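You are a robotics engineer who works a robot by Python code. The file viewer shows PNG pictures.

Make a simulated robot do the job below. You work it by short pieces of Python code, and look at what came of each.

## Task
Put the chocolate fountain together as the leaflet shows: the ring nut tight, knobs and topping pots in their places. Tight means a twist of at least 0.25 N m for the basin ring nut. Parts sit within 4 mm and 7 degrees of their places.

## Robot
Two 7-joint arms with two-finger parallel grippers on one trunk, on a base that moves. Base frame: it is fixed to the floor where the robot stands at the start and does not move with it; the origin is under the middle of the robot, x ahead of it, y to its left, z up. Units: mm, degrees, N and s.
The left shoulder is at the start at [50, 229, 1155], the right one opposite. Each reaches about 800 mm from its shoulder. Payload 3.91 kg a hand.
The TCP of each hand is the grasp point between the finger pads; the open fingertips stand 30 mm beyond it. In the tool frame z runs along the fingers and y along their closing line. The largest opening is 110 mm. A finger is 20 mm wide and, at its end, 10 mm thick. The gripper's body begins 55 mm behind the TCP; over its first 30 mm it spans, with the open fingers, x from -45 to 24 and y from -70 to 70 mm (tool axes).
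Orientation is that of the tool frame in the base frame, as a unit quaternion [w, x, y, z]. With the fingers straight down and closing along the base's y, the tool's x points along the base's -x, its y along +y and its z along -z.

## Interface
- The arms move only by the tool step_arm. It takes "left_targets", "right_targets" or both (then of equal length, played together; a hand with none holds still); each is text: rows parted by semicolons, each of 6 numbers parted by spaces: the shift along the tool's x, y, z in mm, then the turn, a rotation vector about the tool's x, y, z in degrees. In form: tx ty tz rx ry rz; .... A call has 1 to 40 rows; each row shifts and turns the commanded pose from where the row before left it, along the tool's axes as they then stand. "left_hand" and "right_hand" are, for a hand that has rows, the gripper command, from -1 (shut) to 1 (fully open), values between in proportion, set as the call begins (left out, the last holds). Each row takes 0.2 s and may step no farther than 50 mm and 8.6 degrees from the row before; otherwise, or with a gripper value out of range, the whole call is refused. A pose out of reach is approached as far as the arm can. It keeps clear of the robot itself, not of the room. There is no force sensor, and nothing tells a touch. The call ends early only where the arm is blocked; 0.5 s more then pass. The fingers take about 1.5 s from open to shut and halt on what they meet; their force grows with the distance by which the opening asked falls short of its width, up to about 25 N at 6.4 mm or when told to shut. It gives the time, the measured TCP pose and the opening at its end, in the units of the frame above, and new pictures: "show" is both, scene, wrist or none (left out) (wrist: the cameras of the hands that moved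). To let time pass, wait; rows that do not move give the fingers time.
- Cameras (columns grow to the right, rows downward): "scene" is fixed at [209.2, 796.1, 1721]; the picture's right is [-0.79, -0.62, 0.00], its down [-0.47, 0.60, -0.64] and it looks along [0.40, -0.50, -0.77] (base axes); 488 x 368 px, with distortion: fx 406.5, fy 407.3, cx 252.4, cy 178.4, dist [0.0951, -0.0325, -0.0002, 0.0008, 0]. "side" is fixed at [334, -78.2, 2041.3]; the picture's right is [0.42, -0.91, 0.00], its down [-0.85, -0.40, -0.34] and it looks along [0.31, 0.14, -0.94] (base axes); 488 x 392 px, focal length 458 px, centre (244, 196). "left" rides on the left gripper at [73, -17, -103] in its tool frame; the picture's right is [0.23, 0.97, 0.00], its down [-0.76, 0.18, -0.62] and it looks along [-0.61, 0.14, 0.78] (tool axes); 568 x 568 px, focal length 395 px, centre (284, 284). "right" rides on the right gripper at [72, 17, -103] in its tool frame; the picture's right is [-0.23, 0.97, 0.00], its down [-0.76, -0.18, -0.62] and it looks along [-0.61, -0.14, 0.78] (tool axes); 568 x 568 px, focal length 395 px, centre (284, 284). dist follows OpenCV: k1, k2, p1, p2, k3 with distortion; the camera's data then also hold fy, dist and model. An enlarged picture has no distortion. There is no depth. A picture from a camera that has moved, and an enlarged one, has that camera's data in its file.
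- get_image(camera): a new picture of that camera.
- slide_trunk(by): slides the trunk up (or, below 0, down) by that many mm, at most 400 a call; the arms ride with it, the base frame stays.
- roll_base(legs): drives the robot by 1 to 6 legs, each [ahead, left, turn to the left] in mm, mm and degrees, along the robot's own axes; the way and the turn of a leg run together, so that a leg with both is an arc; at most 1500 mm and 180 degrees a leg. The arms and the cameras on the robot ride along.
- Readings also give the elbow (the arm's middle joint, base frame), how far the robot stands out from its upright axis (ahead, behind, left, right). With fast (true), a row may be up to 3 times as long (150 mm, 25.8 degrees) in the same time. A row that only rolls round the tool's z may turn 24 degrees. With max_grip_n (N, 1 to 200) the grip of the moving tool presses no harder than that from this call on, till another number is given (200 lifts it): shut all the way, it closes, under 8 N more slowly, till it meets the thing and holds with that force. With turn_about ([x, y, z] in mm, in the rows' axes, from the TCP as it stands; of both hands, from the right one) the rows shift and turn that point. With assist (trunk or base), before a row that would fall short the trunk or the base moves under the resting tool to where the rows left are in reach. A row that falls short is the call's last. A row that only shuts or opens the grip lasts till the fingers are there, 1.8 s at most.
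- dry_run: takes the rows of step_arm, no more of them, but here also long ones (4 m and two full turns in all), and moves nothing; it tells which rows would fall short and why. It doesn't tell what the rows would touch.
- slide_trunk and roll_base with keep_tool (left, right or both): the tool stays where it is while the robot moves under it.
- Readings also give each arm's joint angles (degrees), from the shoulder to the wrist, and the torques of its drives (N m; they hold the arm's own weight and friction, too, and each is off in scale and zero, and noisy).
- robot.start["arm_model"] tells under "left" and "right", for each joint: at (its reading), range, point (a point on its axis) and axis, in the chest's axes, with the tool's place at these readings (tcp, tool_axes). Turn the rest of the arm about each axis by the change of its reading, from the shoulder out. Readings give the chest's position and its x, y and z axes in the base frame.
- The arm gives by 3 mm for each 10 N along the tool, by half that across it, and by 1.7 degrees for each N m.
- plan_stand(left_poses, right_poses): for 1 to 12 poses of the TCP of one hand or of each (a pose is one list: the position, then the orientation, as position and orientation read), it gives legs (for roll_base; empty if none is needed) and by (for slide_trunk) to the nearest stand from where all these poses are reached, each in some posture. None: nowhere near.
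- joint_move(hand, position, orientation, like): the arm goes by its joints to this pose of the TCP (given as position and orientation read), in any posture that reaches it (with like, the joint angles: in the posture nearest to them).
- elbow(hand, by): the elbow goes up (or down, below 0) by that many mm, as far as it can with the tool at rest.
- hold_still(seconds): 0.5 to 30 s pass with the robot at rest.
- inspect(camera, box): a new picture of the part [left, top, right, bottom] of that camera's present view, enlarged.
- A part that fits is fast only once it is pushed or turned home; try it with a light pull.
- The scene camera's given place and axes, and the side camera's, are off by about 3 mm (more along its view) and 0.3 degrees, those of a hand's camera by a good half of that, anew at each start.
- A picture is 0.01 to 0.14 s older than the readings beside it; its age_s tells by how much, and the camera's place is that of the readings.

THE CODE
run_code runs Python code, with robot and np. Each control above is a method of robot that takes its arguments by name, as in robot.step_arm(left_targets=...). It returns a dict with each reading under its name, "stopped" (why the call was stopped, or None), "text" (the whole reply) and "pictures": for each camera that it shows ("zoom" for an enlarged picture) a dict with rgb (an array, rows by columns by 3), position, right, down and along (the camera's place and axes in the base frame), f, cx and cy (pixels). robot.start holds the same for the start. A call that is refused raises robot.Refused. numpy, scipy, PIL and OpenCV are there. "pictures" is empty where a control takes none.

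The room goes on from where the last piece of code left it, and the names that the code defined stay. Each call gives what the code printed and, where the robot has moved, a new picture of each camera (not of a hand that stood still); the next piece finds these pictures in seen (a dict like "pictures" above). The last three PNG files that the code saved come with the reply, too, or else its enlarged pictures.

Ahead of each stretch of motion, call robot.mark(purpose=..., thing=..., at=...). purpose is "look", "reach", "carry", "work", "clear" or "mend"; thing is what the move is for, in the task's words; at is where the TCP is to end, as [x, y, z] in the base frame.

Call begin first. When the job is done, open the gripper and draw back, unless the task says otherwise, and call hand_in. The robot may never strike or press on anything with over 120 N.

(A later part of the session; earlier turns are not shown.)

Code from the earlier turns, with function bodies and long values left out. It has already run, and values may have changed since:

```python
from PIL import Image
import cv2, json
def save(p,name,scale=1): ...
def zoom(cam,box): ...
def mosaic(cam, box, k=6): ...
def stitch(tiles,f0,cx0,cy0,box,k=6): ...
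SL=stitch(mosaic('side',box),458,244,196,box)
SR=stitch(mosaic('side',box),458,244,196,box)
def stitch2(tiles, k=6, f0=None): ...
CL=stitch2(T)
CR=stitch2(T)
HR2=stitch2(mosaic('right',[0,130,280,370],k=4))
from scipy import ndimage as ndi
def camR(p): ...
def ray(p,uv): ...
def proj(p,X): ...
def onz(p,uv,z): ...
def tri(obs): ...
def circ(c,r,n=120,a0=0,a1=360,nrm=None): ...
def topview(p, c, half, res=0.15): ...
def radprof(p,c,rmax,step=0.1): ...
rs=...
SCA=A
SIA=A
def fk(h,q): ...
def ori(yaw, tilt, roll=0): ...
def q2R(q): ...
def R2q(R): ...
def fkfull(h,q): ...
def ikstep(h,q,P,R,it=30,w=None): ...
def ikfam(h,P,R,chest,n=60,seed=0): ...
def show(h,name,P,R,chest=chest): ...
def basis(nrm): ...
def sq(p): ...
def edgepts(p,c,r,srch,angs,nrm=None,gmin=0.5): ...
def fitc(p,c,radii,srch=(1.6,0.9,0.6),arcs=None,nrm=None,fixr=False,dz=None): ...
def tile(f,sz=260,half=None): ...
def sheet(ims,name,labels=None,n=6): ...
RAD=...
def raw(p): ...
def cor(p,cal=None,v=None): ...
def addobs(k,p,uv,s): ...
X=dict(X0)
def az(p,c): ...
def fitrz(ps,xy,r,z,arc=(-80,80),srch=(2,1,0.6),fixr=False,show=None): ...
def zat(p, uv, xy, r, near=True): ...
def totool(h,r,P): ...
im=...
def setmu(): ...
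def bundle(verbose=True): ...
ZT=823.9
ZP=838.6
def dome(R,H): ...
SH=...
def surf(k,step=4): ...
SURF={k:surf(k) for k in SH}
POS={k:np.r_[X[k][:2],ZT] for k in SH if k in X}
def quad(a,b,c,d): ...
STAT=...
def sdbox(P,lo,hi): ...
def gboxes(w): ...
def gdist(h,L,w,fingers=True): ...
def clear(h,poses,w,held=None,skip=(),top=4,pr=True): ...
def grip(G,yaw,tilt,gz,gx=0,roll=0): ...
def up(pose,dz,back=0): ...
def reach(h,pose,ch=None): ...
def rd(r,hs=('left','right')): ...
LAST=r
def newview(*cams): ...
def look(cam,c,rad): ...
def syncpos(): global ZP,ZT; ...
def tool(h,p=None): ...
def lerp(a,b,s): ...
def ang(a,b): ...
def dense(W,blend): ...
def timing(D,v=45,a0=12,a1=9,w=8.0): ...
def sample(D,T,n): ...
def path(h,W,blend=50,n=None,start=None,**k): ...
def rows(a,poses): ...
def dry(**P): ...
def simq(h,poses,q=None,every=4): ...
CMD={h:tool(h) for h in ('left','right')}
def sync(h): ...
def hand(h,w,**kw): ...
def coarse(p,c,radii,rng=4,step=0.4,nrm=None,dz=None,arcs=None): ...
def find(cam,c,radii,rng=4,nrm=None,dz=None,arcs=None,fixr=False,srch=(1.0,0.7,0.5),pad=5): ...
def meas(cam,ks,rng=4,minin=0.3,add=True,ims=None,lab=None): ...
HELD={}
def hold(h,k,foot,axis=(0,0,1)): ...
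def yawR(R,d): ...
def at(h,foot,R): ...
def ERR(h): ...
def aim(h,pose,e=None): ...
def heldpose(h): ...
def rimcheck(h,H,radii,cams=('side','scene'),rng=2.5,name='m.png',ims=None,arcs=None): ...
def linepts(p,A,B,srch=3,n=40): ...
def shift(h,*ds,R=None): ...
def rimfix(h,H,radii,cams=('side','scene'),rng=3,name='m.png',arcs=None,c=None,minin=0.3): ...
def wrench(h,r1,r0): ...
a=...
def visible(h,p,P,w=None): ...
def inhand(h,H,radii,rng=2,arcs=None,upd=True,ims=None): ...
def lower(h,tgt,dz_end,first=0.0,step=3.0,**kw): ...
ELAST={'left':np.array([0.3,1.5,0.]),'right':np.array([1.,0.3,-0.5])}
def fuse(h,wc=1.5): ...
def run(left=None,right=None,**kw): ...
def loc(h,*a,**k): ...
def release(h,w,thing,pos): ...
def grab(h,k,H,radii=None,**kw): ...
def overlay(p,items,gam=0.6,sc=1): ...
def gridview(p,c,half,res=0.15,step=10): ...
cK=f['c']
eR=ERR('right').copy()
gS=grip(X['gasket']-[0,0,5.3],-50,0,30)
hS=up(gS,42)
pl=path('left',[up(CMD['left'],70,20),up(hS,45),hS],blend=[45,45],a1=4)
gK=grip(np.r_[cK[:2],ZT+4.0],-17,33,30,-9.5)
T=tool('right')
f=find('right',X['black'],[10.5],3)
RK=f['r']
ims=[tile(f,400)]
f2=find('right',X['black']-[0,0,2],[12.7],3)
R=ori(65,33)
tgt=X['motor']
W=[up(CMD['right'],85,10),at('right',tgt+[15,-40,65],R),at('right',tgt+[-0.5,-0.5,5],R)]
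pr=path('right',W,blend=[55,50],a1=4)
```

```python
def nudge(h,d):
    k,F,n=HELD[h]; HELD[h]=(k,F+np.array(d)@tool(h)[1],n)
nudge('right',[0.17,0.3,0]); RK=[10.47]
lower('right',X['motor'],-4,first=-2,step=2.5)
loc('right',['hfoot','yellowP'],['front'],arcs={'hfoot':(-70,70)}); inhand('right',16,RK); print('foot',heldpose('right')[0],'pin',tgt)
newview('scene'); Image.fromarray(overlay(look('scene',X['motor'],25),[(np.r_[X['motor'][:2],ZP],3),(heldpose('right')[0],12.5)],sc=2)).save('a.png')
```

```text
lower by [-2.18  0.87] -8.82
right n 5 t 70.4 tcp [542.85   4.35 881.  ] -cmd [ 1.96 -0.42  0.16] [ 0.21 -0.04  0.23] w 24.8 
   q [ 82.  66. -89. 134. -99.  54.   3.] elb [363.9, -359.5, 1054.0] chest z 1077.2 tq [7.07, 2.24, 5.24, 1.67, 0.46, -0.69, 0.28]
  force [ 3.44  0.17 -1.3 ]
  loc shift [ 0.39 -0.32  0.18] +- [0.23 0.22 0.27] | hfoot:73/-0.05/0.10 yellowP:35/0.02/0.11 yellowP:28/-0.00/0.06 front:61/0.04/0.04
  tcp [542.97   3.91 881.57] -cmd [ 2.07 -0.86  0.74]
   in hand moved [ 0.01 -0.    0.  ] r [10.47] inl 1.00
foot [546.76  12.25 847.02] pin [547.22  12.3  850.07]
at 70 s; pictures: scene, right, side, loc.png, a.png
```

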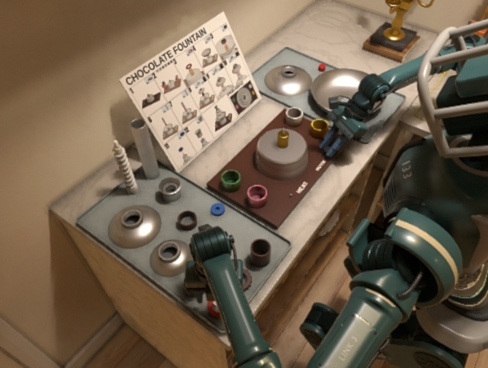

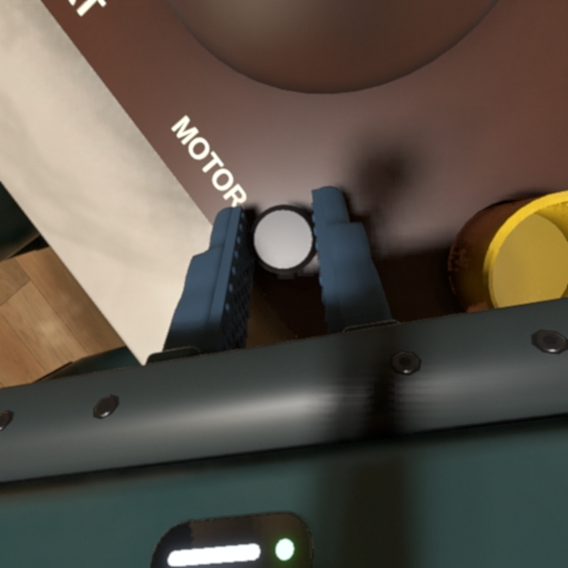

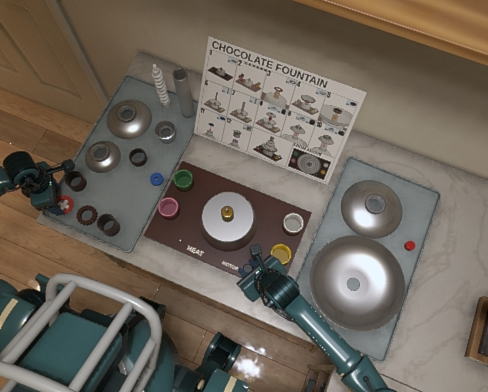

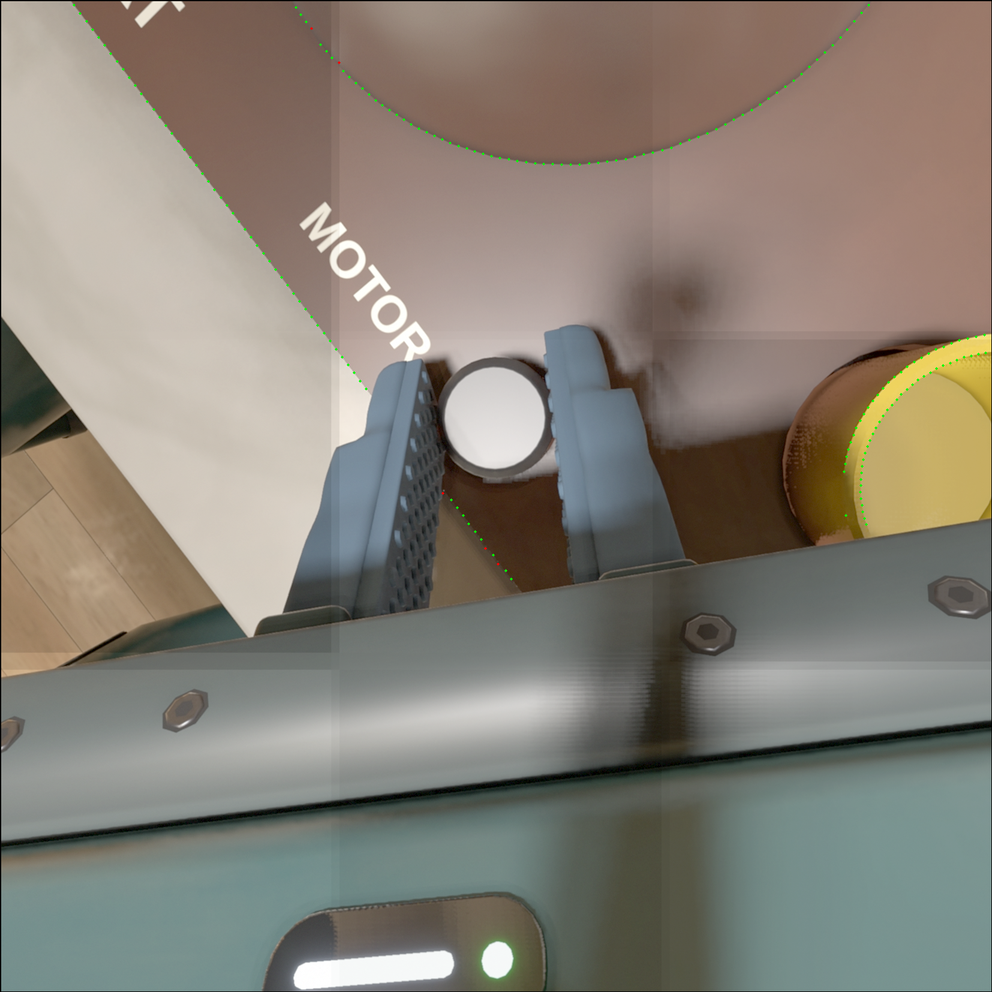

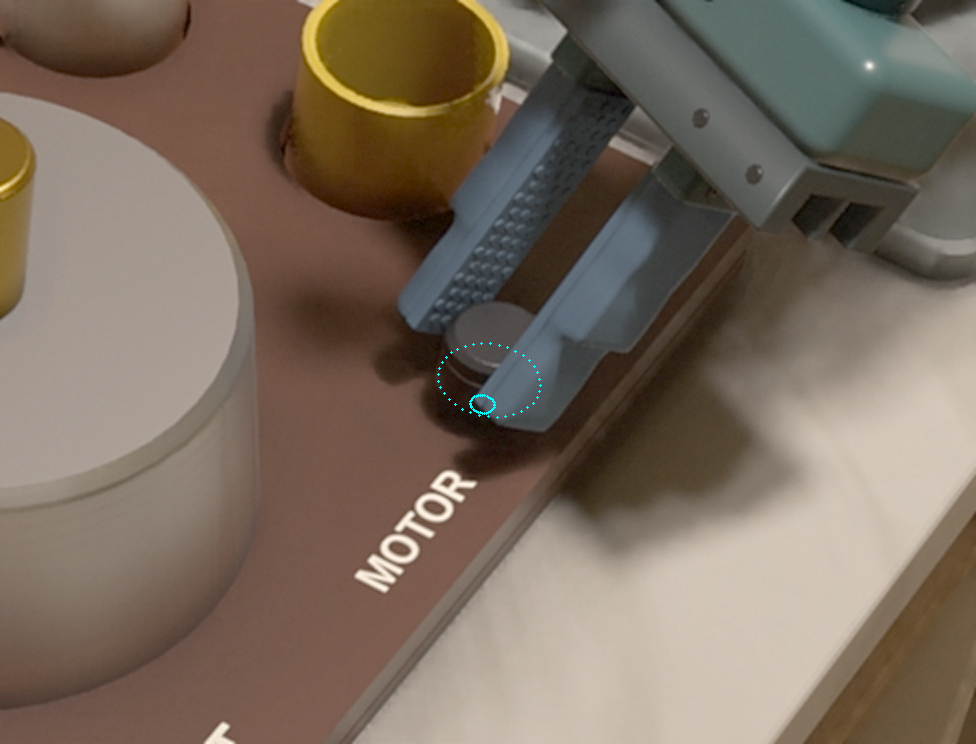

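```python
lower('right',X['motor'],-13.5,first=-2,step=3)
loc('right',['hfoot','yellowP'],['front'],arcs={'hfoot':(-70,70)}); inhand('right',16,RK); print('foot',heldpose('right')[0],'plate',ZP)
```

```text
lower by [0.46 0.05] -10.45
right n 4 t 71.4 tcp [542.73   4.01 872.88] -cmd [ 1.38 -0.81  2.5 ] [ 0.1  -0.32  0.09] w 24.8 
   q [  80.   66.  -90.  133. -100.   54.    3.] elb [367.3, -358.5, 1050.8] chest z 1077.4 tq [3.94, 1.11, 2.46, 2.06, 0.74, -0.12, 0.16]
  force [ 0.68 -2.87  8.98]
  loc shift [0.01 0.81 0.04] +- [0.22 0.21 0.24] | hfoot:69/-0.06/0.07 yellowP:30/-0.01/0.09 yellowP:31/-0.01/0.05 front:58/0.04/0.04
  tcp [542.8    4.07 875.04] -cmd [ 1.44 -0.75  4.66]
   in hand moved [0.03 0.01 0.  ] r [10.47] inl 1.00
foot [546.77  12.34 840.5 ] plate 838.0692699259027
at 71 s; pictures: scene, right, side, loc.png
```

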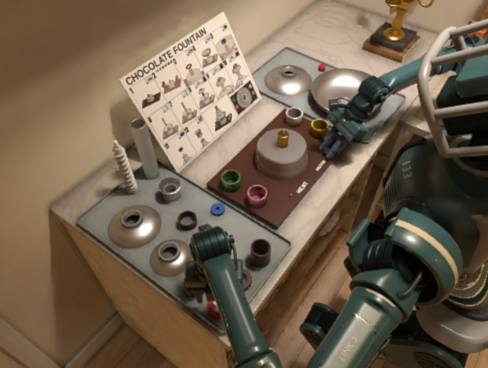

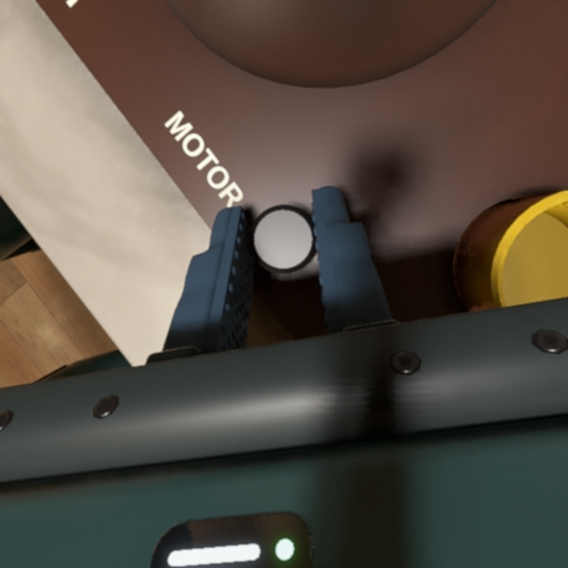

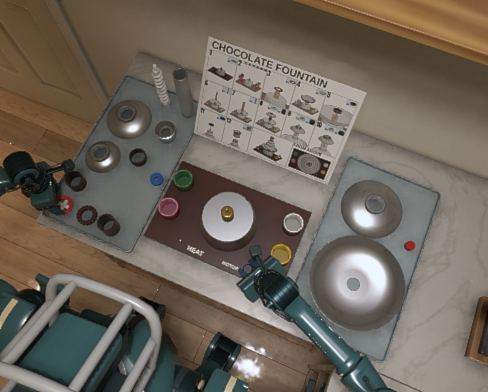

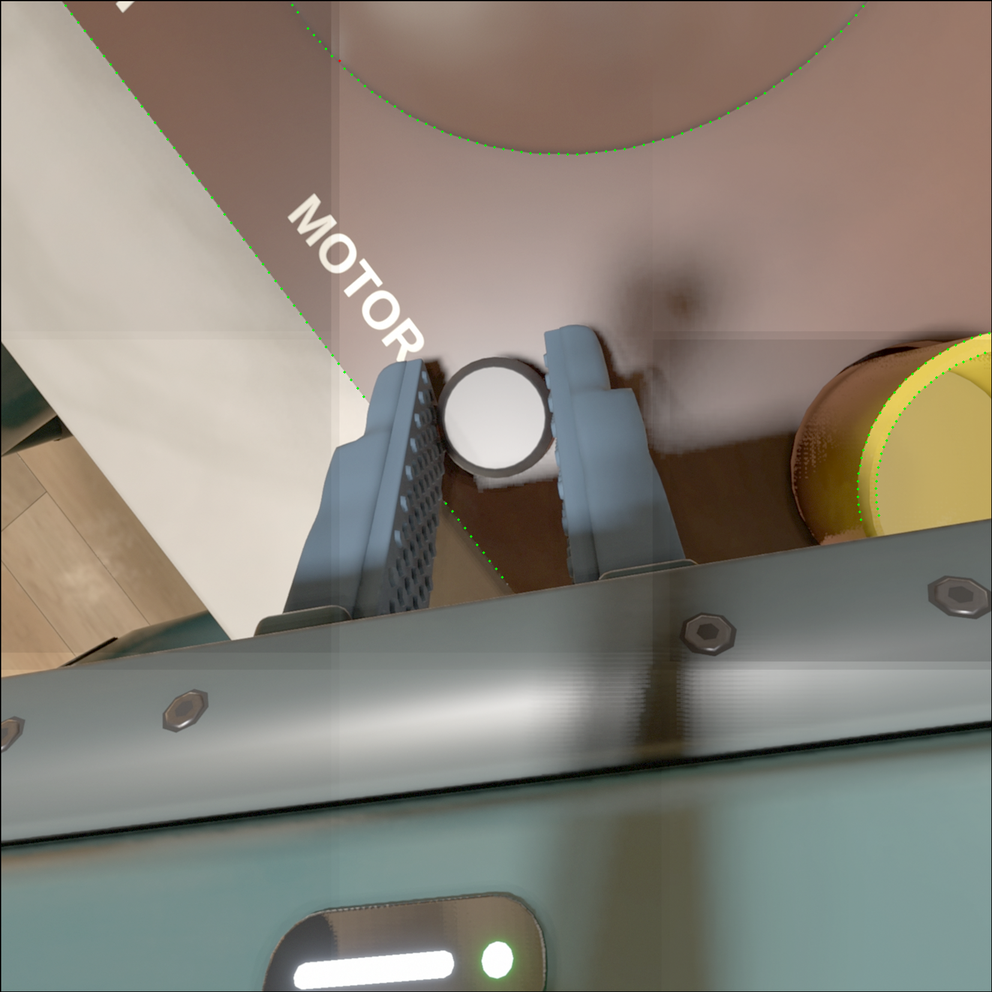

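```python
robot.mark(purpose='work',thing='black knob',at=CMD['right'][0].round(0).tolist())
rA=LAST
run(right=shift('right',[0,0,-1.5],[0,0,-3]),quiet=True); print('dforce',wrench('right',LAST,rA)); ELAST['right']=np.array([1.4,-.7,7.6]); fuse('right')
loc('right',['hfoot','yellowP'],['front'],arcs={'hfoot':(-70,70)}); inhand('right',16,RK); print('foot',heldpose('right')[0],'plate',ZP)
e=ERR('right')[2]
run(right=shift('right',[0,0,(e+1)/2],[0,0,e+1.2]),quiet=True); print('dforce',wrench('right',LAST,rA),LAST['right_joint torques']); ELAST['right']=np.array([1.4,-.7,-.5]); fuse('right')
loc('right',['hfoot','yellowP'],['front'],arcs={'hfoot':(-70,70)}); inhand('right',16,RK); print('foot',heldpose('right')[0],'plate',ZP)
```

```text
dforce [-3.58 -0.27  8.47]
  loc shift [ 0.43 -0.78  0.53] +- [0.21 0.21 0.23] | hfoot:70/0.00/0.06 yellowP:30/-0.01/0.05 yellowP:31/-0.00/0.03 front:58/-0.01/0.02
  tcp [542.8    3.95 874.89] -cmd [ 1.44 -0.87  7.51]
   in hand moved [0.06 0.07 0.  ] r [10.47] inl 1.00
foot [546.86  12.34 840.39] plate 838.0692699259027
dforce [-0.09 -0.83 -7.86] [7.67, -0.27, 4.91, 2.0, 0.88, -1.0, 0.27]
  loc shift [0.49 0.45 0.5 ] +- [0.22 0.21 0.24] | hfoot:70/-0.04/0.07 yellowP:30/-0.01/0.06 yellowP:29/-0.01/0.03 front:58/0.04/0.04
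  tcp [543.05   4.07 875.24] -cmd [ 1.7  -0.74 -0.86]
   in hand moved [0.05 0.05 0.  ] r [10.47] inl 1.00
foot [546.96  12.31 840.67] plate 838.0692699259027
at 73 s; pictures: scene, side, loc.png
```

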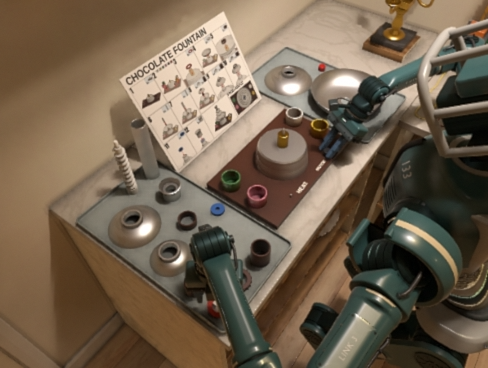

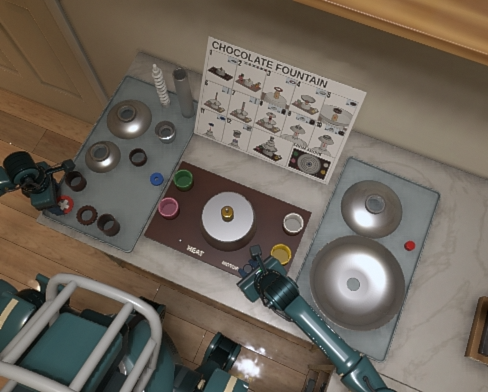

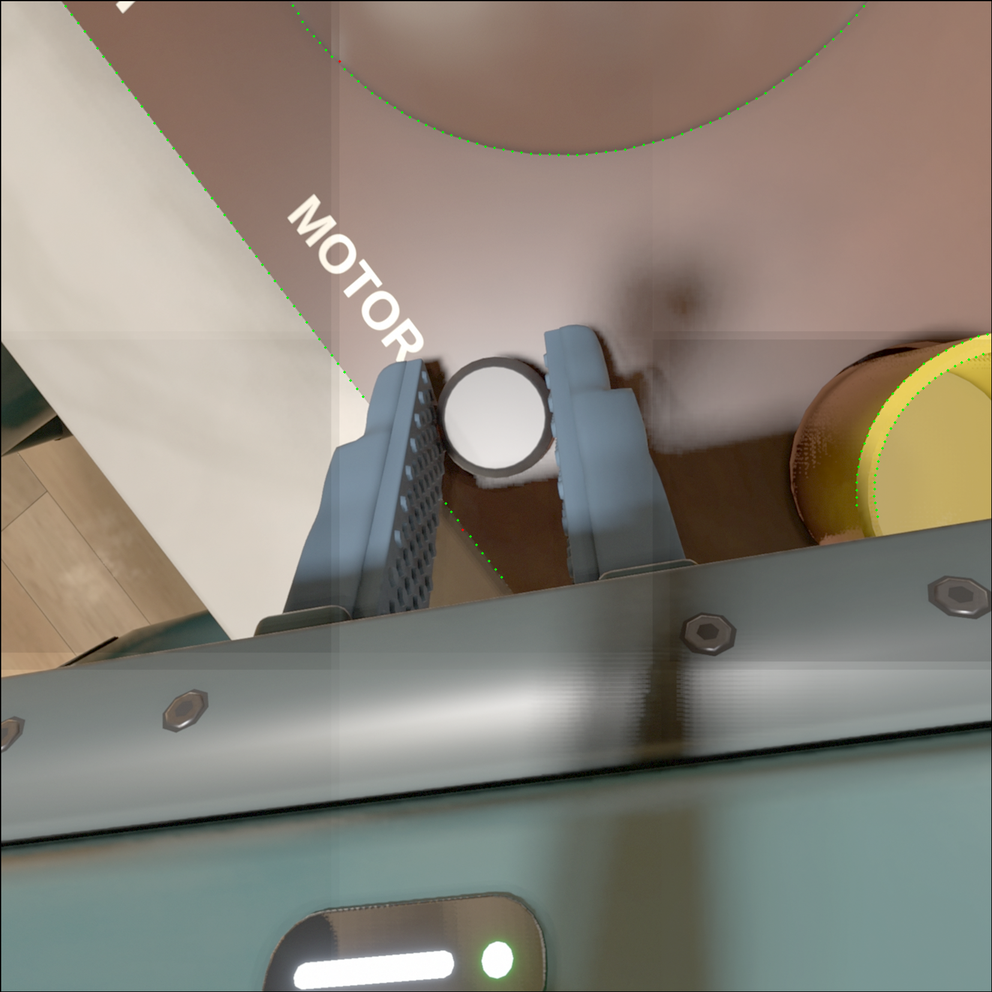

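```python
release('right',38,'black knob',[547.0,12.3,ZP+2.2])
X['red']=np.array([792.8,-354.1,ZT+16.3]); POS['red']=np.r_[X['red'][:2],ZT]
gK=grip(np.r_[X['red'][:2],ZT+4.0],-15,26,30,-9.5); e=np.array([1.0,1.5,-1.2])
W=[up(CMD['right'],75,10),up(gK,85,10),aim('right',gK,e)]
pr=path('right',W,blend=[50,50],a1=3); clear('right',pr,38); dry(right=pr)
robot.mark(purpose='reach',thing='red knob',at=gK[0].round(0).tolist())
run(right=pr)
f=find('right',X['red'],RK,4); T=tool('right'); print(f['c'],f['r'],f['inl'],'in tool',(np.r_[f['c'][:2],ZT]-T[0])@T[1],'wanted',(np.r_[X['red'][:2],ZT]-gK[0])@gK[1]); sheet([tile(f,400)],'m.png')
```

```text
clear right black 4.2 tip+@0; red 4.3 tip-@21; tray 5.0 @21; motor 14.6 tip+@0
every row is in reach
right n 22 t 78.6 tcp [ 788.4  -354.58  858.86] -cmd [ 1.06 -0.17 -0.77] [ 0.33  0.22 -0.09] w 37.6 
   q [  82.   57.  -87.   61. -101.   61.   21.] elb [409.7, -331.2, 1054.3] chest z 1077.5 tq [11.95, 3.23, 5.35, -0.04, -0.25, -0.5, 0.21]
[ 792.4  -355.52  839.61] [11.02] 1.0 in tool [-11.72   0.03  33.82] wanted [-11.25   0.    33.6 ]
at 79 s; pictures: scene, right, side, m.png
```

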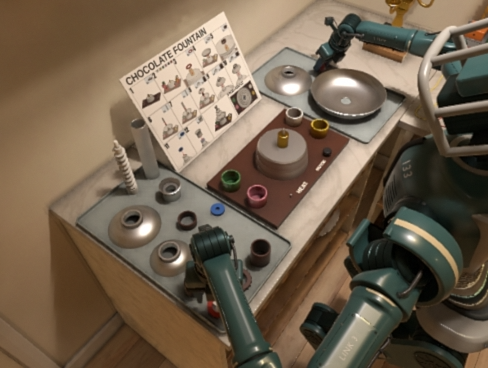

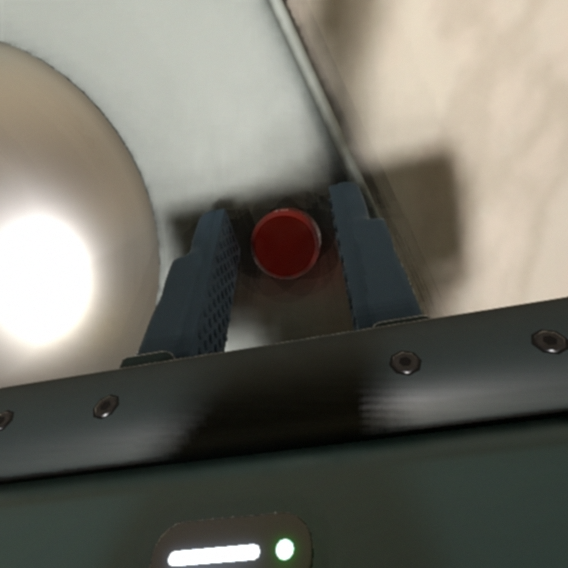

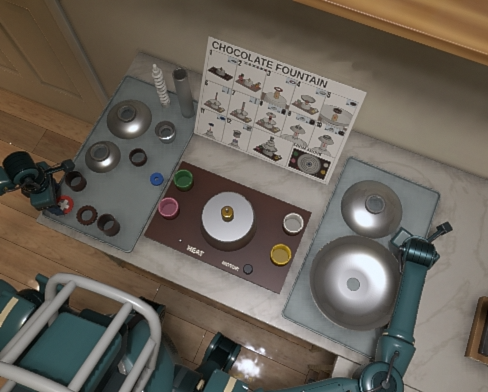

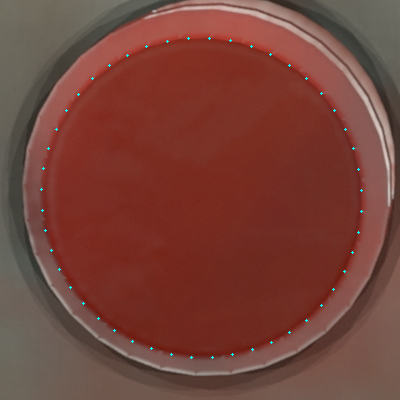

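```python
r=hand('right',0,quiet=True); print(r['right_grip_width'])
f=find('right',f['c'],[11.0],2); print(f['c'],f['r'],f['inl'])
hold('right','red',np.r_[f['c'][:2],ZT+0.3])
R=ori(42,26); tgt=X['heat']
W=[up(CMD['right'],85,10),at('right',[535,20,915],ori(30,26)),at('right',tgt+[-8,-25,50],R),at('right',tgt+[-1.5,0,4.5],R)]
pr=path('right',W,blend=[55,130,40],a1=4); clear('right',pr[2:-1],25,held=HELD['right'],skip=('plate','heat')); dry(right=pr); simq('right',pr,every=6)
robot.mark(purpose='carry',thing='red knob',at=at('right',tgt-[0,0,10],R)[0].round(0).tolist())
newview('side','scene'); X['pinkP']=np.array([604.7,274.5,ZP+36.2]); RAD['pinkP']=RAD['white']
o=[find(cam,X['pinkP'],RAD['pinkP'],2) for cam in ('side','scene')]; X['pinkP'],e=tri([(f['p'],f['uv']) for f in o]); print(X['pinkP'],e)
r=run(right=pr)
loc('right',['hfoot','pinkP'],['front'],arcs={'hfoot':(-70,70)}); ims=[]; f=inhand('right',16,[11.0],ims=ims); print('foot',heldpose('right')[0],'pin',tgt); sheet(ims,'m.png')
```

```text
24.9
[ 792.45 -355.74  839.61] [11.01] 0.925
held ('red', array([-11.4 ,   0.01,  33.36]), array([ 0.43, -0.  , -0.9 ]))
  clear right housing 19.8 tip+@13; tray 38.5 @19; yellow 41.7 held@8; basin 50.3 held@6
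every row is in reach
    0 [  84.   57.  -87.   61. -101.   62.   22.] elb [ 406. -334. 1058.] 
    6 [  93.   70.  -85.  104. -101.   75.   33.] elb [ 349. -368. 1085.] 
    12 [  94.   54.  -85.  137. -103.   79.   56.] elb [ 421. -323. 1094.] 
    18 [  92.   20.  -89.  123. -111.   79.   64.] elb [ 521. -169. 1089.] 
    22 [  89.   15.  -92.  119. -116.   77.   65.] elb [ 527. -147. 1070.] 
[604.66 274.39 874.46] [0.06 0.06]
right n 23 t 84.3 tcp [535.66 205.53 888.58] -cmd [-0.5   0.69 -0.97] [-0.1   0.22 -0.07] w 24.9 
   q [  90.   15.  -93.  119. -115.   76.   66.] elb [529.9, -145.1, 1073.7] chest z 1077.2 tq [11.01, 1.06, 6.32, 0.24, -0.49, -0.34, 0.15]
  loc shift [ 0.83 -0.69  1.49] +- [0.21 0.23 0.23] | hfoot:64/0.02/0.04 pinkP:37/0.01/0.03 pinkP:40/0.02/0.03 front:42/0.07/0.07
  tcp [535.54 205.4  889.86] -cmd [-0.62  0.57  0.31]
   in hand moved [-0.75 -0.77 -0.  ] r [11.4] inl 0.71
foot [538.66 208.25 854.87] pin [540.92 207.75 850.07]
at 84 s; pictures: scene, right, side, loc.png, m.png
```

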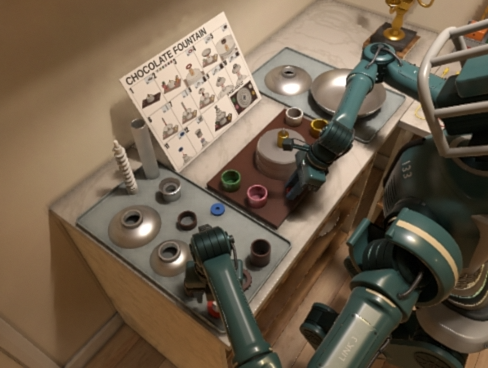

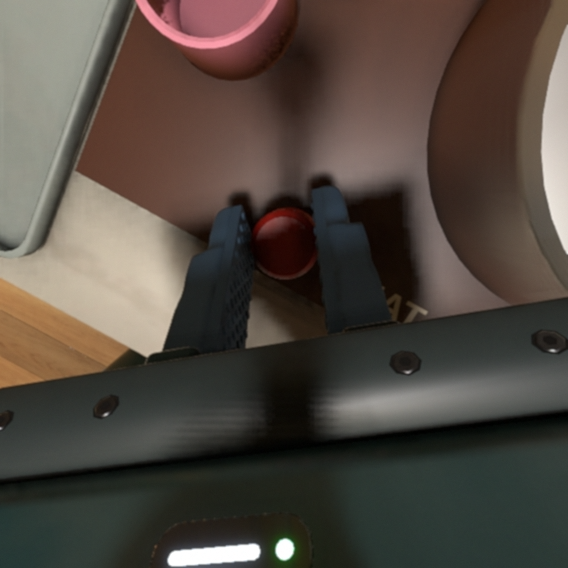

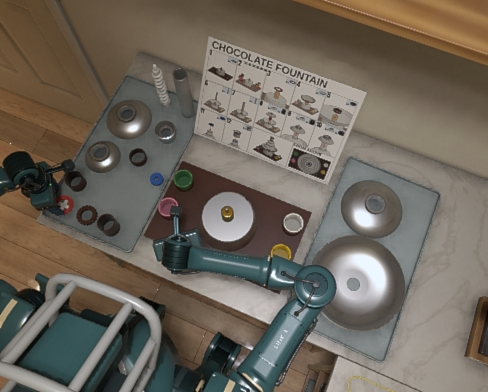

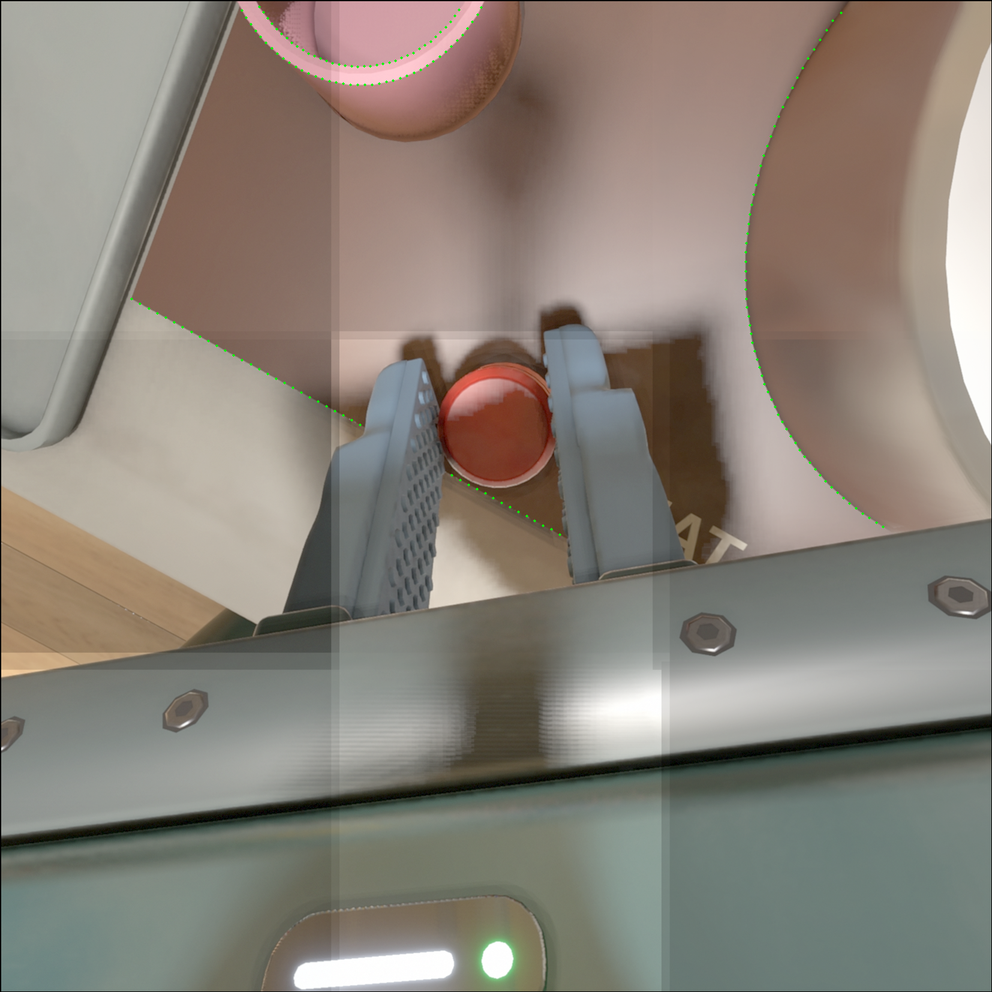

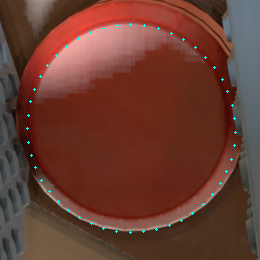

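```python
lower('right',X['heat'],-4.5,first=-2,step=2.5)
loc('right',['hfoot','pinkP'],['front'],arcs={'hfoot':(-70,70)}); F=heldpose('right')[0]; print('foot',F,'pin',tgt)
if F[2]<tgt[2]-2.5 and np.linalg.norm(F[:2]-tgt[:2])<1.2:
    robot.mark(purpose='work',thing='red knob',at=(CMD['right'][0]-[0,0,7]).round(0).tolist())
    lower('right',X['heat'],-15.5,first=-2,step=3); ELAST['right'][2]=6; fuse('right')
    loc('right',['hfoot','pinkP'],['front'],arcs={'hfoot':(-70,70)}); F=heldpose('right')[0]; print('foot',F,'plate',ZP)
```

```text
lower by [ 2.26 -0.5 ] -9.3
right n 5 t 85.7 tcp [537.98 205.29 880.98] -cmd [-0.44  0.96  0.72] [0.02 0.45 0.05] w 24.9 
   q [  89.   15.  -94.  119. -116.   75.   65.] elb [528.1, -145.4, 1071.1] chest z 1077.2 tq [11.12, 2.43, 6.5, -0.82, -0.95, -0.17, 0.11]
  force [-3.   -0.01  0.35]
  loc shift [-0.26 -0.18  0.11] +- [0.2  0.22 0.21] | hfoot:59/0.00/0.06 pinkP:35/-0.02/0.02 pinkP:39/0.02/0.02 front:41/-0.01/0.01
  tcp [538.35 205.11 882.39] -cmd [-0.07  0.78  2.14]
foot [541.33 208.05 847.39] pin [540.92 207.75 850.07]
  lower by [-0.41 -0.3 ] -12.82
right n 5 t 86.8 tcp [538.03 204.67 872.71] -cmd [0.03 0.64 5.27] [0.22 0.09 0.07] w 24.9 
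   q [  88.   16.  -94.  119. -118.   74.   66.] elb [526.5, -145.9, 1065.5] chest z 1077.9 tq [7.01, 2.43, 1.37, -0.31, 0.04, 0.35, 0.24]
  force [ 0.77  0.57 12.9 ]
  loc shift [-0.96  0.84  0.15] +- [0.2  0.22 0.21] | hfoot:56/-0.03/0.06 pinkP:30/-0.00/0.01 pinkP:33/0.04/0.04 front:41/0.05/0.05
  tcp [538.   204.59 875.77] -cmd [-0.01  0.56  8.33]
foot [541.19 207.66 840.79] plate 838.0692699259027
at 87 s; pictures: scene, right, side, loc.png
```

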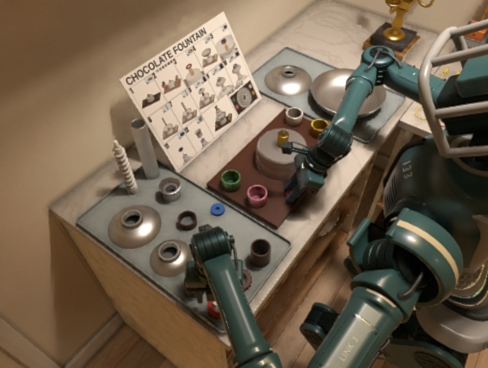

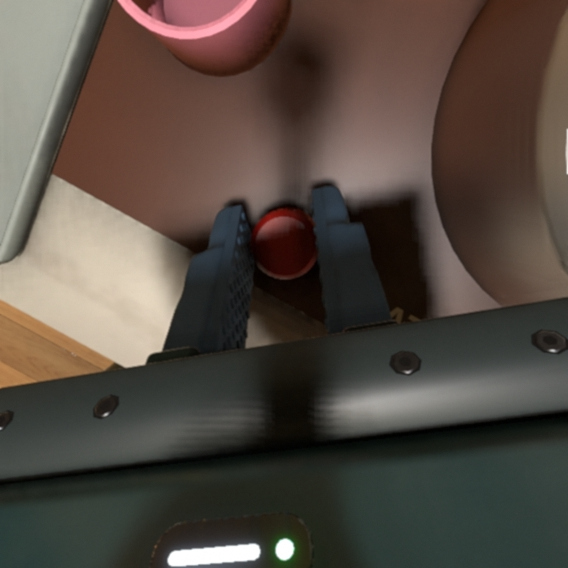

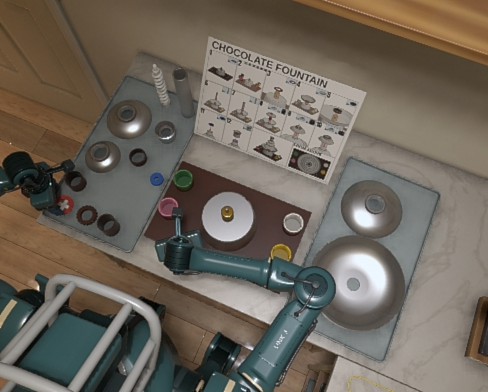

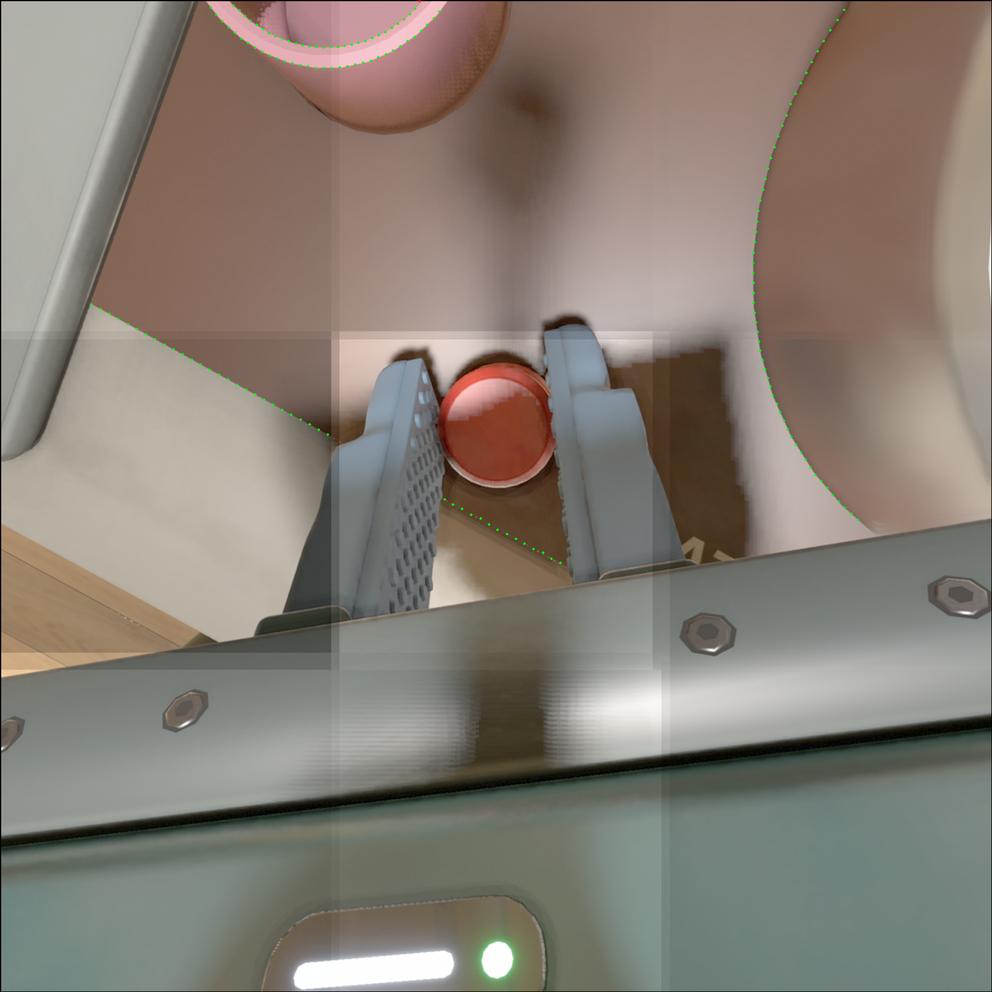

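```python
cSR,cCR,cHR2=cor(SR),cor(CR),cor(HR2)
import matplotlib; matplotlib.use('Agg'); import matplotlib.pyplot as plt
def rzmap(p,xy,azs,rs,zs):
    acc=0
    for a in np.radians(azs):
        Rr,Zz=np.meshgrid(rs,zs); P=np.c_[xy[0]+Rr.ravel()*np.cos(a),xy[1]+Rr.ravel()*np.sin(a),Zz.ravel()]
        uv=proj(p,P)-.5; im=cv2.remap(sq(p),uv[:,0].reshape(Rr.shape).astype(np.float32),uv[:,1].reshape(Rr.shape).astype(np.float32),cv2.INTER_LINEAR)
        acc=acc+im.mean(2)
    return acc/len(azs)
rs=np.arange(10,130,0.2); zs=np.arange(ZT+50,ZT-4,-0.2)
fig,ax=plt.subplots(4,1,figsize=(11,18))
for a,(p,azs,t) in zip(ax,((cSR,np.arange(100,160,2),'side near'),(cSR,np.arange(-130,-70,2),'side far'),(cHR2,np.arange(20,70,2),'hand far-left'),(cCR,np.arange(95,125,2),'scene near'))):
    m=rzmap(p,X['basin'],azs,rs,zs); g=np.abs(ndi.gaussian_laplace(m,3))**.4
    a.imshow(g,extent=(rs[0],rs[-1],zs[-1]-ZT,zs[0]-ZT),cmap='gray'); a.set_title(t); a.grid(alpha=.3)
plt.tight_layout(); plt.savefig('a.png',dpi=80); plt.close()
im=Image.open('leaf_rect.png'); a=im.crop((1070,220,1760,490)).resize((1725,675),Image.LANCZOS); a.save('b.png')
```

```text
Traceback (most recent call last):
  File "code53", line 3, in <module>
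    import matplotlib; matplotlib.use('Agg'); import matplotlib.pyplot as plt
    ^^^^^^^^^^^^^^^^^
ModuleNotFoundError: No module named 'matplotlib'
at 87 s; pictures: none, as the robot has not moved
```

```python
cSR,cCR,cHR2=cor(SR),cor(CR),cor(HR2)
def rzmap(p,xy,azs,rs,zs):
    acc=0
    for a in np.radians(azs):
        Rr,Zz=np.meshgrid(rs,zs); P=np.c_[xy[0]+Rr.ravel()*np.cos(a),xy[1]+Rr.ravel()*np.sin(a),Zz.ravel()]
        uv=proj(p,P)-.5; im=cv2.remap(sq(p),uv[:,0].reshape(Rr.shape).astype(np.float32),uv[:,1].reshape(Rr.shape).astype(np.float32),cv2.INTER_LINEAR)
        acc=acc+im.mean(2)
    return acc/len(azs)
rs=np.arange(10,130,0.1); zs=np.arange(ZT+50,ZT-4,-0.1)
G=[]
for p,azs in ((cSR,np.arange(110,170,2)),(cHR2,np.arange(0,50,2)),(cCR,np.arange(-40,10,2))):
    m=rzmap(p,X['basin'],azs,rs,zs); g=np.abs(ndi.gaussian_laplace(m,7)); g=(np.clip(g/np.percentile(g,90),0,1)**.8*255).astype(np.uint8); G.append(g)
im=np.ascontiguousarray(np.dstack(G))
for r_ in range(10,131,10):
    cv2.putText(im,str(r_),(int((r_-10)*10),12),0,.45,(255,255,255))
    for z_ in range(0,51,10): cv2.circle(im,(int((r_-10)*10),int((50-z_)*10)),2,(255,255,0),-1)
Image.fromarray(im).save('a.png')
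im=Image.open('leaf_rect.png'); a=im.crop((1070,220,1760,490)).resize((1725,675),Image.LANCZOS); a.save('b.png')
```

```text
at 87 s; pictures: a.png, b.png
```

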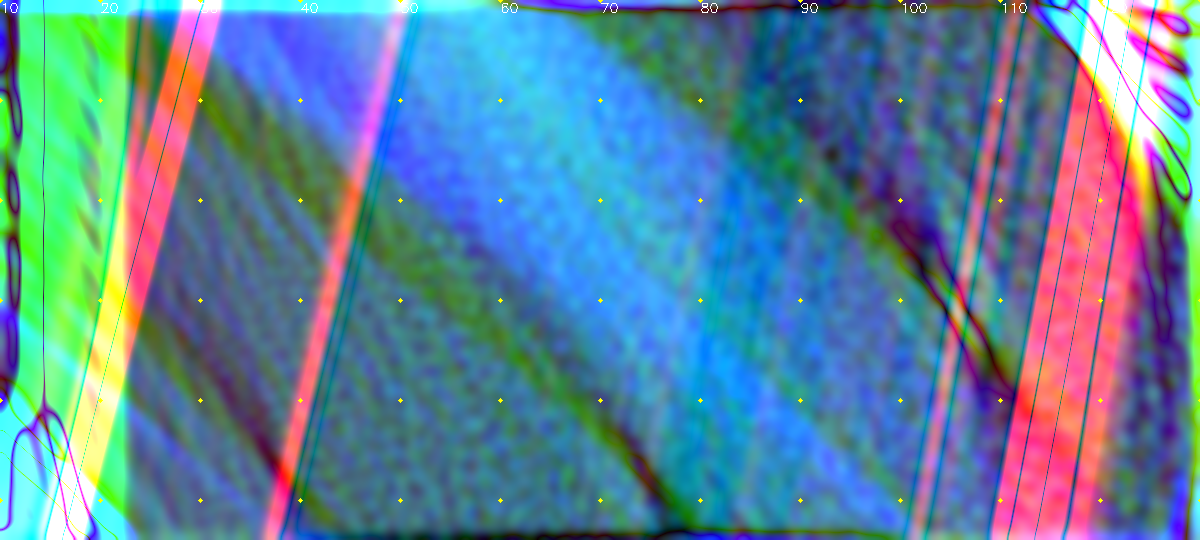

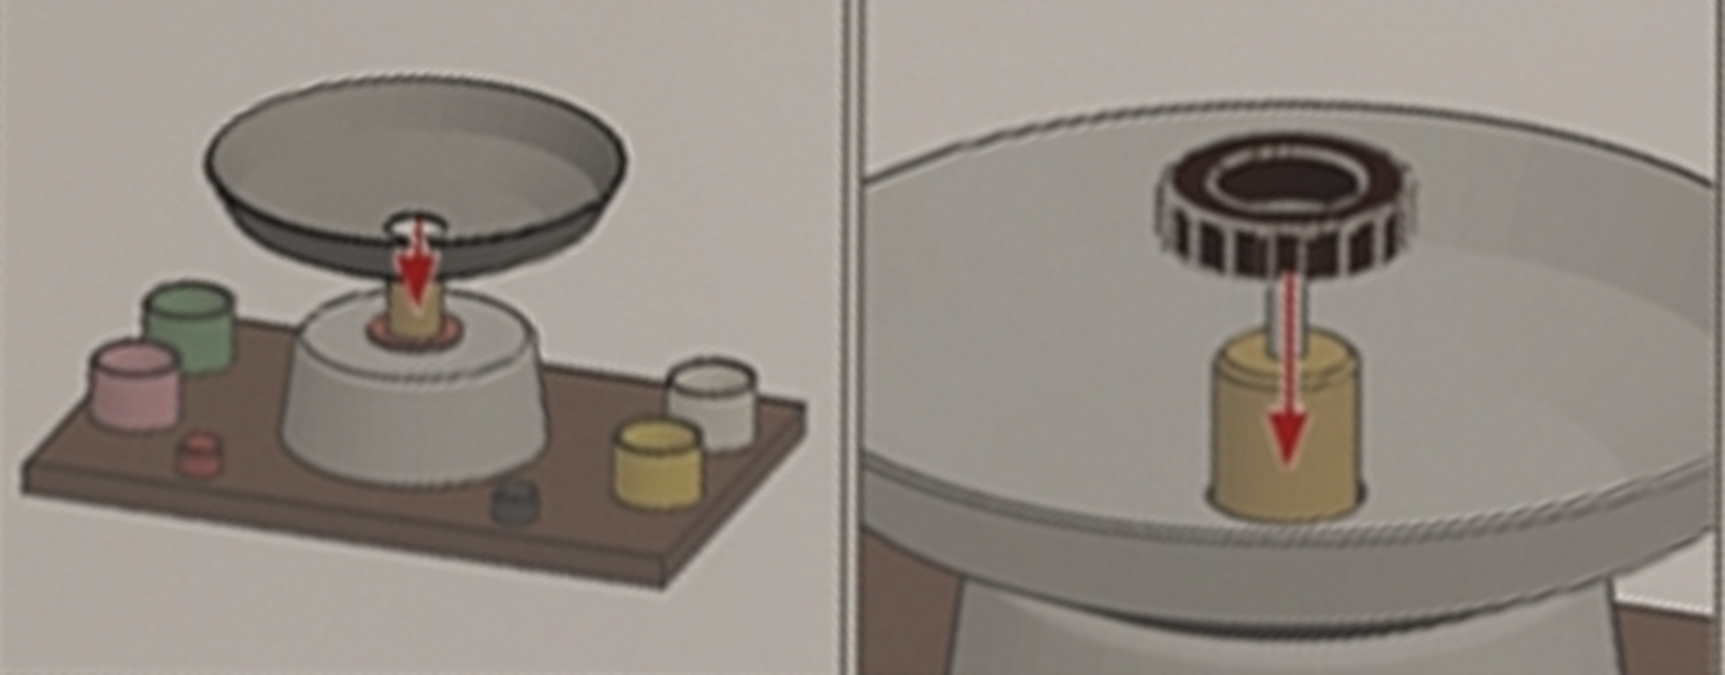

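```python
SH['basin']=[(17.5,0),(39,0),(107.5,17.5),(122,42),(119.7,43),(106,19.8),(38.5,3),(17.5,3)]; SURF['basin']=surf('basin'); POS['basin']=np.r_[X['basin'][:2],ZT]
print('trophy base',onz(cor(dict(SIA,cam='side',vid='side0')),(1402,1075),821),onz(cor(dict(SIA,cam='side',vid='side0')),(1447,897),821),onz(SCA,(1103,150),821),onz(SCA,(1167,78),870))
print('stem foot',onz(SCA,(1195,112),880),onz(SCA,(1195,112),860))
newview('scene'); A=stitch2(mosaic('scene',[350,0,460,80],k=6)); save(A,'a.png')
def rimgrip(c,azd,tau,depth=19.5,lean=31):
    a=np.radians(azd); u=np.array([np.cos(a),np.sin(a),0]); f=np.cross(u,[0,0,1]); f=f*np.sign(f[0]); l=np.radians(lean); t=np.radians(tau)
    zw=-(np.sin(l)*u+np.cos(l)*np.array([0,0,1.])); z=np.cos(t)*zw+np.sin(t)*f; x=np.cos(t)*f-np.sin(t)*zw
    R=np.c_[x,np.cross(z,x),z]; M=np.r_[c[:2],c[2]+42.5]+120.9*u
    return M-R@np.array([0,0,30-(depth-10*np.sin(abs(t)))/np.cos(t)]),R
for a,tl,tr in ((0,20,20),(-10,25,20),(-15,30,15),(10,15,25)):
    gl=rimgrip(POS['basin'],90+a,tl); gr=rimgrip(POS['basin'],-90+a,tr)
    print(a,reach('left',gl),reach('right',gr),'wrists',gl[0]-190*gl[1][:,2],gr[0]-190*gr[1][:,2]); clear('left',[gl],26); clear('right',[gr],26)
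    simq('right',path('right',[up(gr,80),gr]),every=0); simq('left',path('left',[up(gl,80),gl]),every=0)
```

```text
trophy base [ 583.09 -571.28  821.  ] [ 741.57 -566.64  821.  ] [ 742.99 -575.65  821.  ] [ 728.07 -696.82  870.  ]
stem foot [ 659.12 -628.54  880.  ] [ 669.82 -662.42  860.  ]
0 534.0 519.0 wrists [ 563.66  -34.64 1029.23] [ 563.66 -472.83 1029.23]
  clear left yellow 10.2 rail@0; basin 10.9 tip+@0; tray 13.9 @0; plate 28.1 fing-@0
  clear right basin 10.9 tip-@0; tray 13.9 @0; red 133.4 tip-@0; tierL 157.8 tip-@0
    18 [ 82.  84. -90.  71. -53.  70. -16.] elb [ 278. -389. 1070.] 
    20 [ 101.  -22. -113.   66.  -93.   39.  102.] elb [ 501.  244. 1124.] 
-10 543.0 484.0 wrists [ 585.96  -26.38 1023.62] [ 526.67 -457.45 1029.23]
  clear left yellow 6.4 motor@0; basin 10.8 tip+@0; tray 13.9 @0; plate 28.3 fing-@0
  clear right basin 10.9 tip-@0; tray 13.9 @0; red 150.8 tip-@0; tierL 172.4 tip-@0
    18 [ 84.  91. -93.  83. -56.  62.  -4.] elb [ 236. -394. 1075.] 
    20 [  99.  -20. -113.   62.  -91.   36.   88.] elb [ 505.  249. 1113.] 
-15 544.0 480.0 wrists [ 589.64  -23.08 1016.69] [ 525.06 -454.25 1033.46]
  clear left yellow 4.6 motor@0; basin 10.6 tip+@0; tray 13.9 @0; white 24.1 rail@0
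  clear right basin 11.0 tip-@0; tray 13.9 @0; red 159.6 tip-@0; tierL 179.1 tip-@0
    18 [ 84.  92. -92.  84. -58.  64.   2.] elb [ 234. -394. 1076.] 
    20 [  98.  -20. -113.   62.  -95.   33.   87.] elb [ 507.  251. 1108.] 
10 529.0 541.0 wrists [ 542.95  -44.56 1033.46] [ 585.96 -481.09 1023.62]
  clear left basin 11.1 tip+@0; tray 13.9 @0; yellow 19.5 fing-@0; plate 30.4 fing-@0
  clear right basin 10.8 tip-@0; tray 13.9 @0; red 111.1 tip+@0; tierL 142.5 tip-@0
    18 [ 80.  78. -88.  63. -49.  73. -27.] elb [ 305. -383. 1065.] 
    20 [ 102.  -23. -112.   68.  -94.   43.  113.] elb [ 497.  237. 1128.]
at 87 s; pictures: a.png
```

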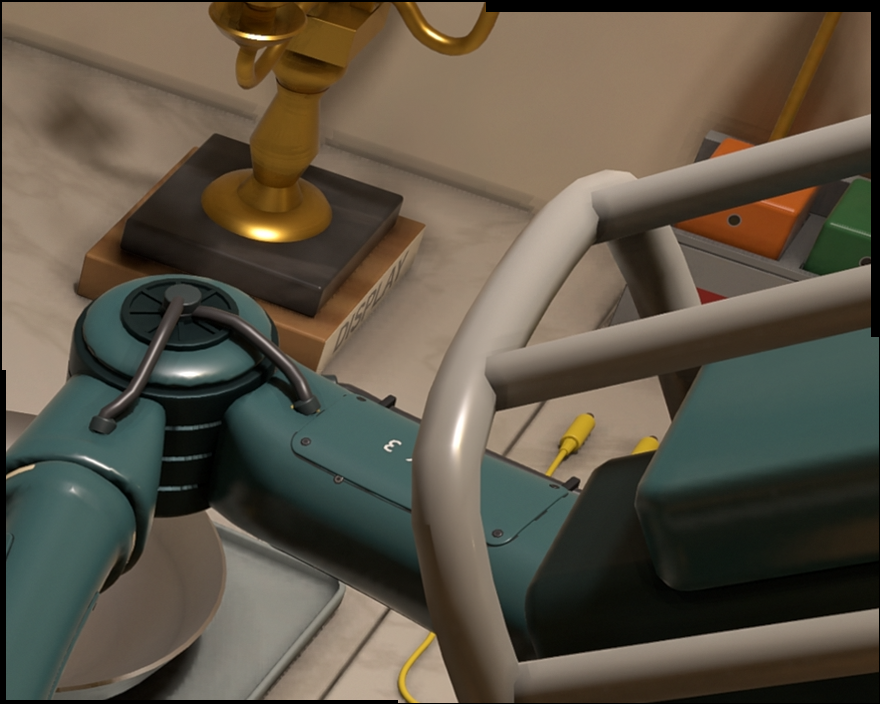

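```python
A['cam']='scene';A['vid']='scene0'; o,d=ray(A,(257,22)); print('cup',o+d*(665-o[0])/d[0]); cup=o+d*(665-o[0])/d[0]
STAT['candle']=np.r_[circ(cup,32,30),circ(cup+[0,0,50],32,30),circ(cup-[0,0,40],20,30),circ(cup+[0,0,120],15,30),circ([665,-645,cup[2]],125,60)]
gBR=rimgrip(POS['basin'],-97,20); gBL=rimgrip(POS['basin'],93,15)
clear('left',[gBL],26); clear('right',[gBR,up(gBR,0,45),up(gBR,60),up(gBR,120)],26); print(reach('left',gBL))
newview('left'); fuse('left'); loc('left',['spM','nut','gasket'])
fS=meas('left',['gasket'],add=False)['gasket']; sh=[]
p=look('left',X['gasket'],34); print('gasket underside',fitrz([p],fS['c'],28,X['gasket'][2]-3,arc=(-50,50),srch=(1.2,.8,.5),fixr=True,show=sh))
Image.fromarray(overlay(p,[(fS['c'],28),(fS['c']-[0,0,3],28),(fS['c']-[0,0,3],16.5)],sc=2)).save('a.png')
```

```text
cup [ 665.   -543.01 1031.21]
  clear left basin 11.1 tip+@0; tray 13.9 @0; yellow 14.2 rail@0; plate 28.7 fing-@0
  clear right basin 10.9 tip-@0; tray 13.9 @0; candle 14.6 cam@1; red 145.8 tip-@0
538.0
  loc shift [ 1.64 -1.22 -0.51] +- [0.21 0.24 0.32] | spM:65/0.05/0.05 spM:68/0.01/0.04 nut:68/0.33/0.33 gasket:105/0.02/0.07 gasket:118/0.01/0.07
  tcp [496.86 553.65 898.95] -cmd [ 1.15 -0.05 -0.19]
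   left gasket d [0.05 0.03] r [16.53 27.91] inl 0.85 
gasket underside (np.float64(28.0), np.float64(831.52), 0.14)
at 87 s; pictures: loc.png, a.png
```

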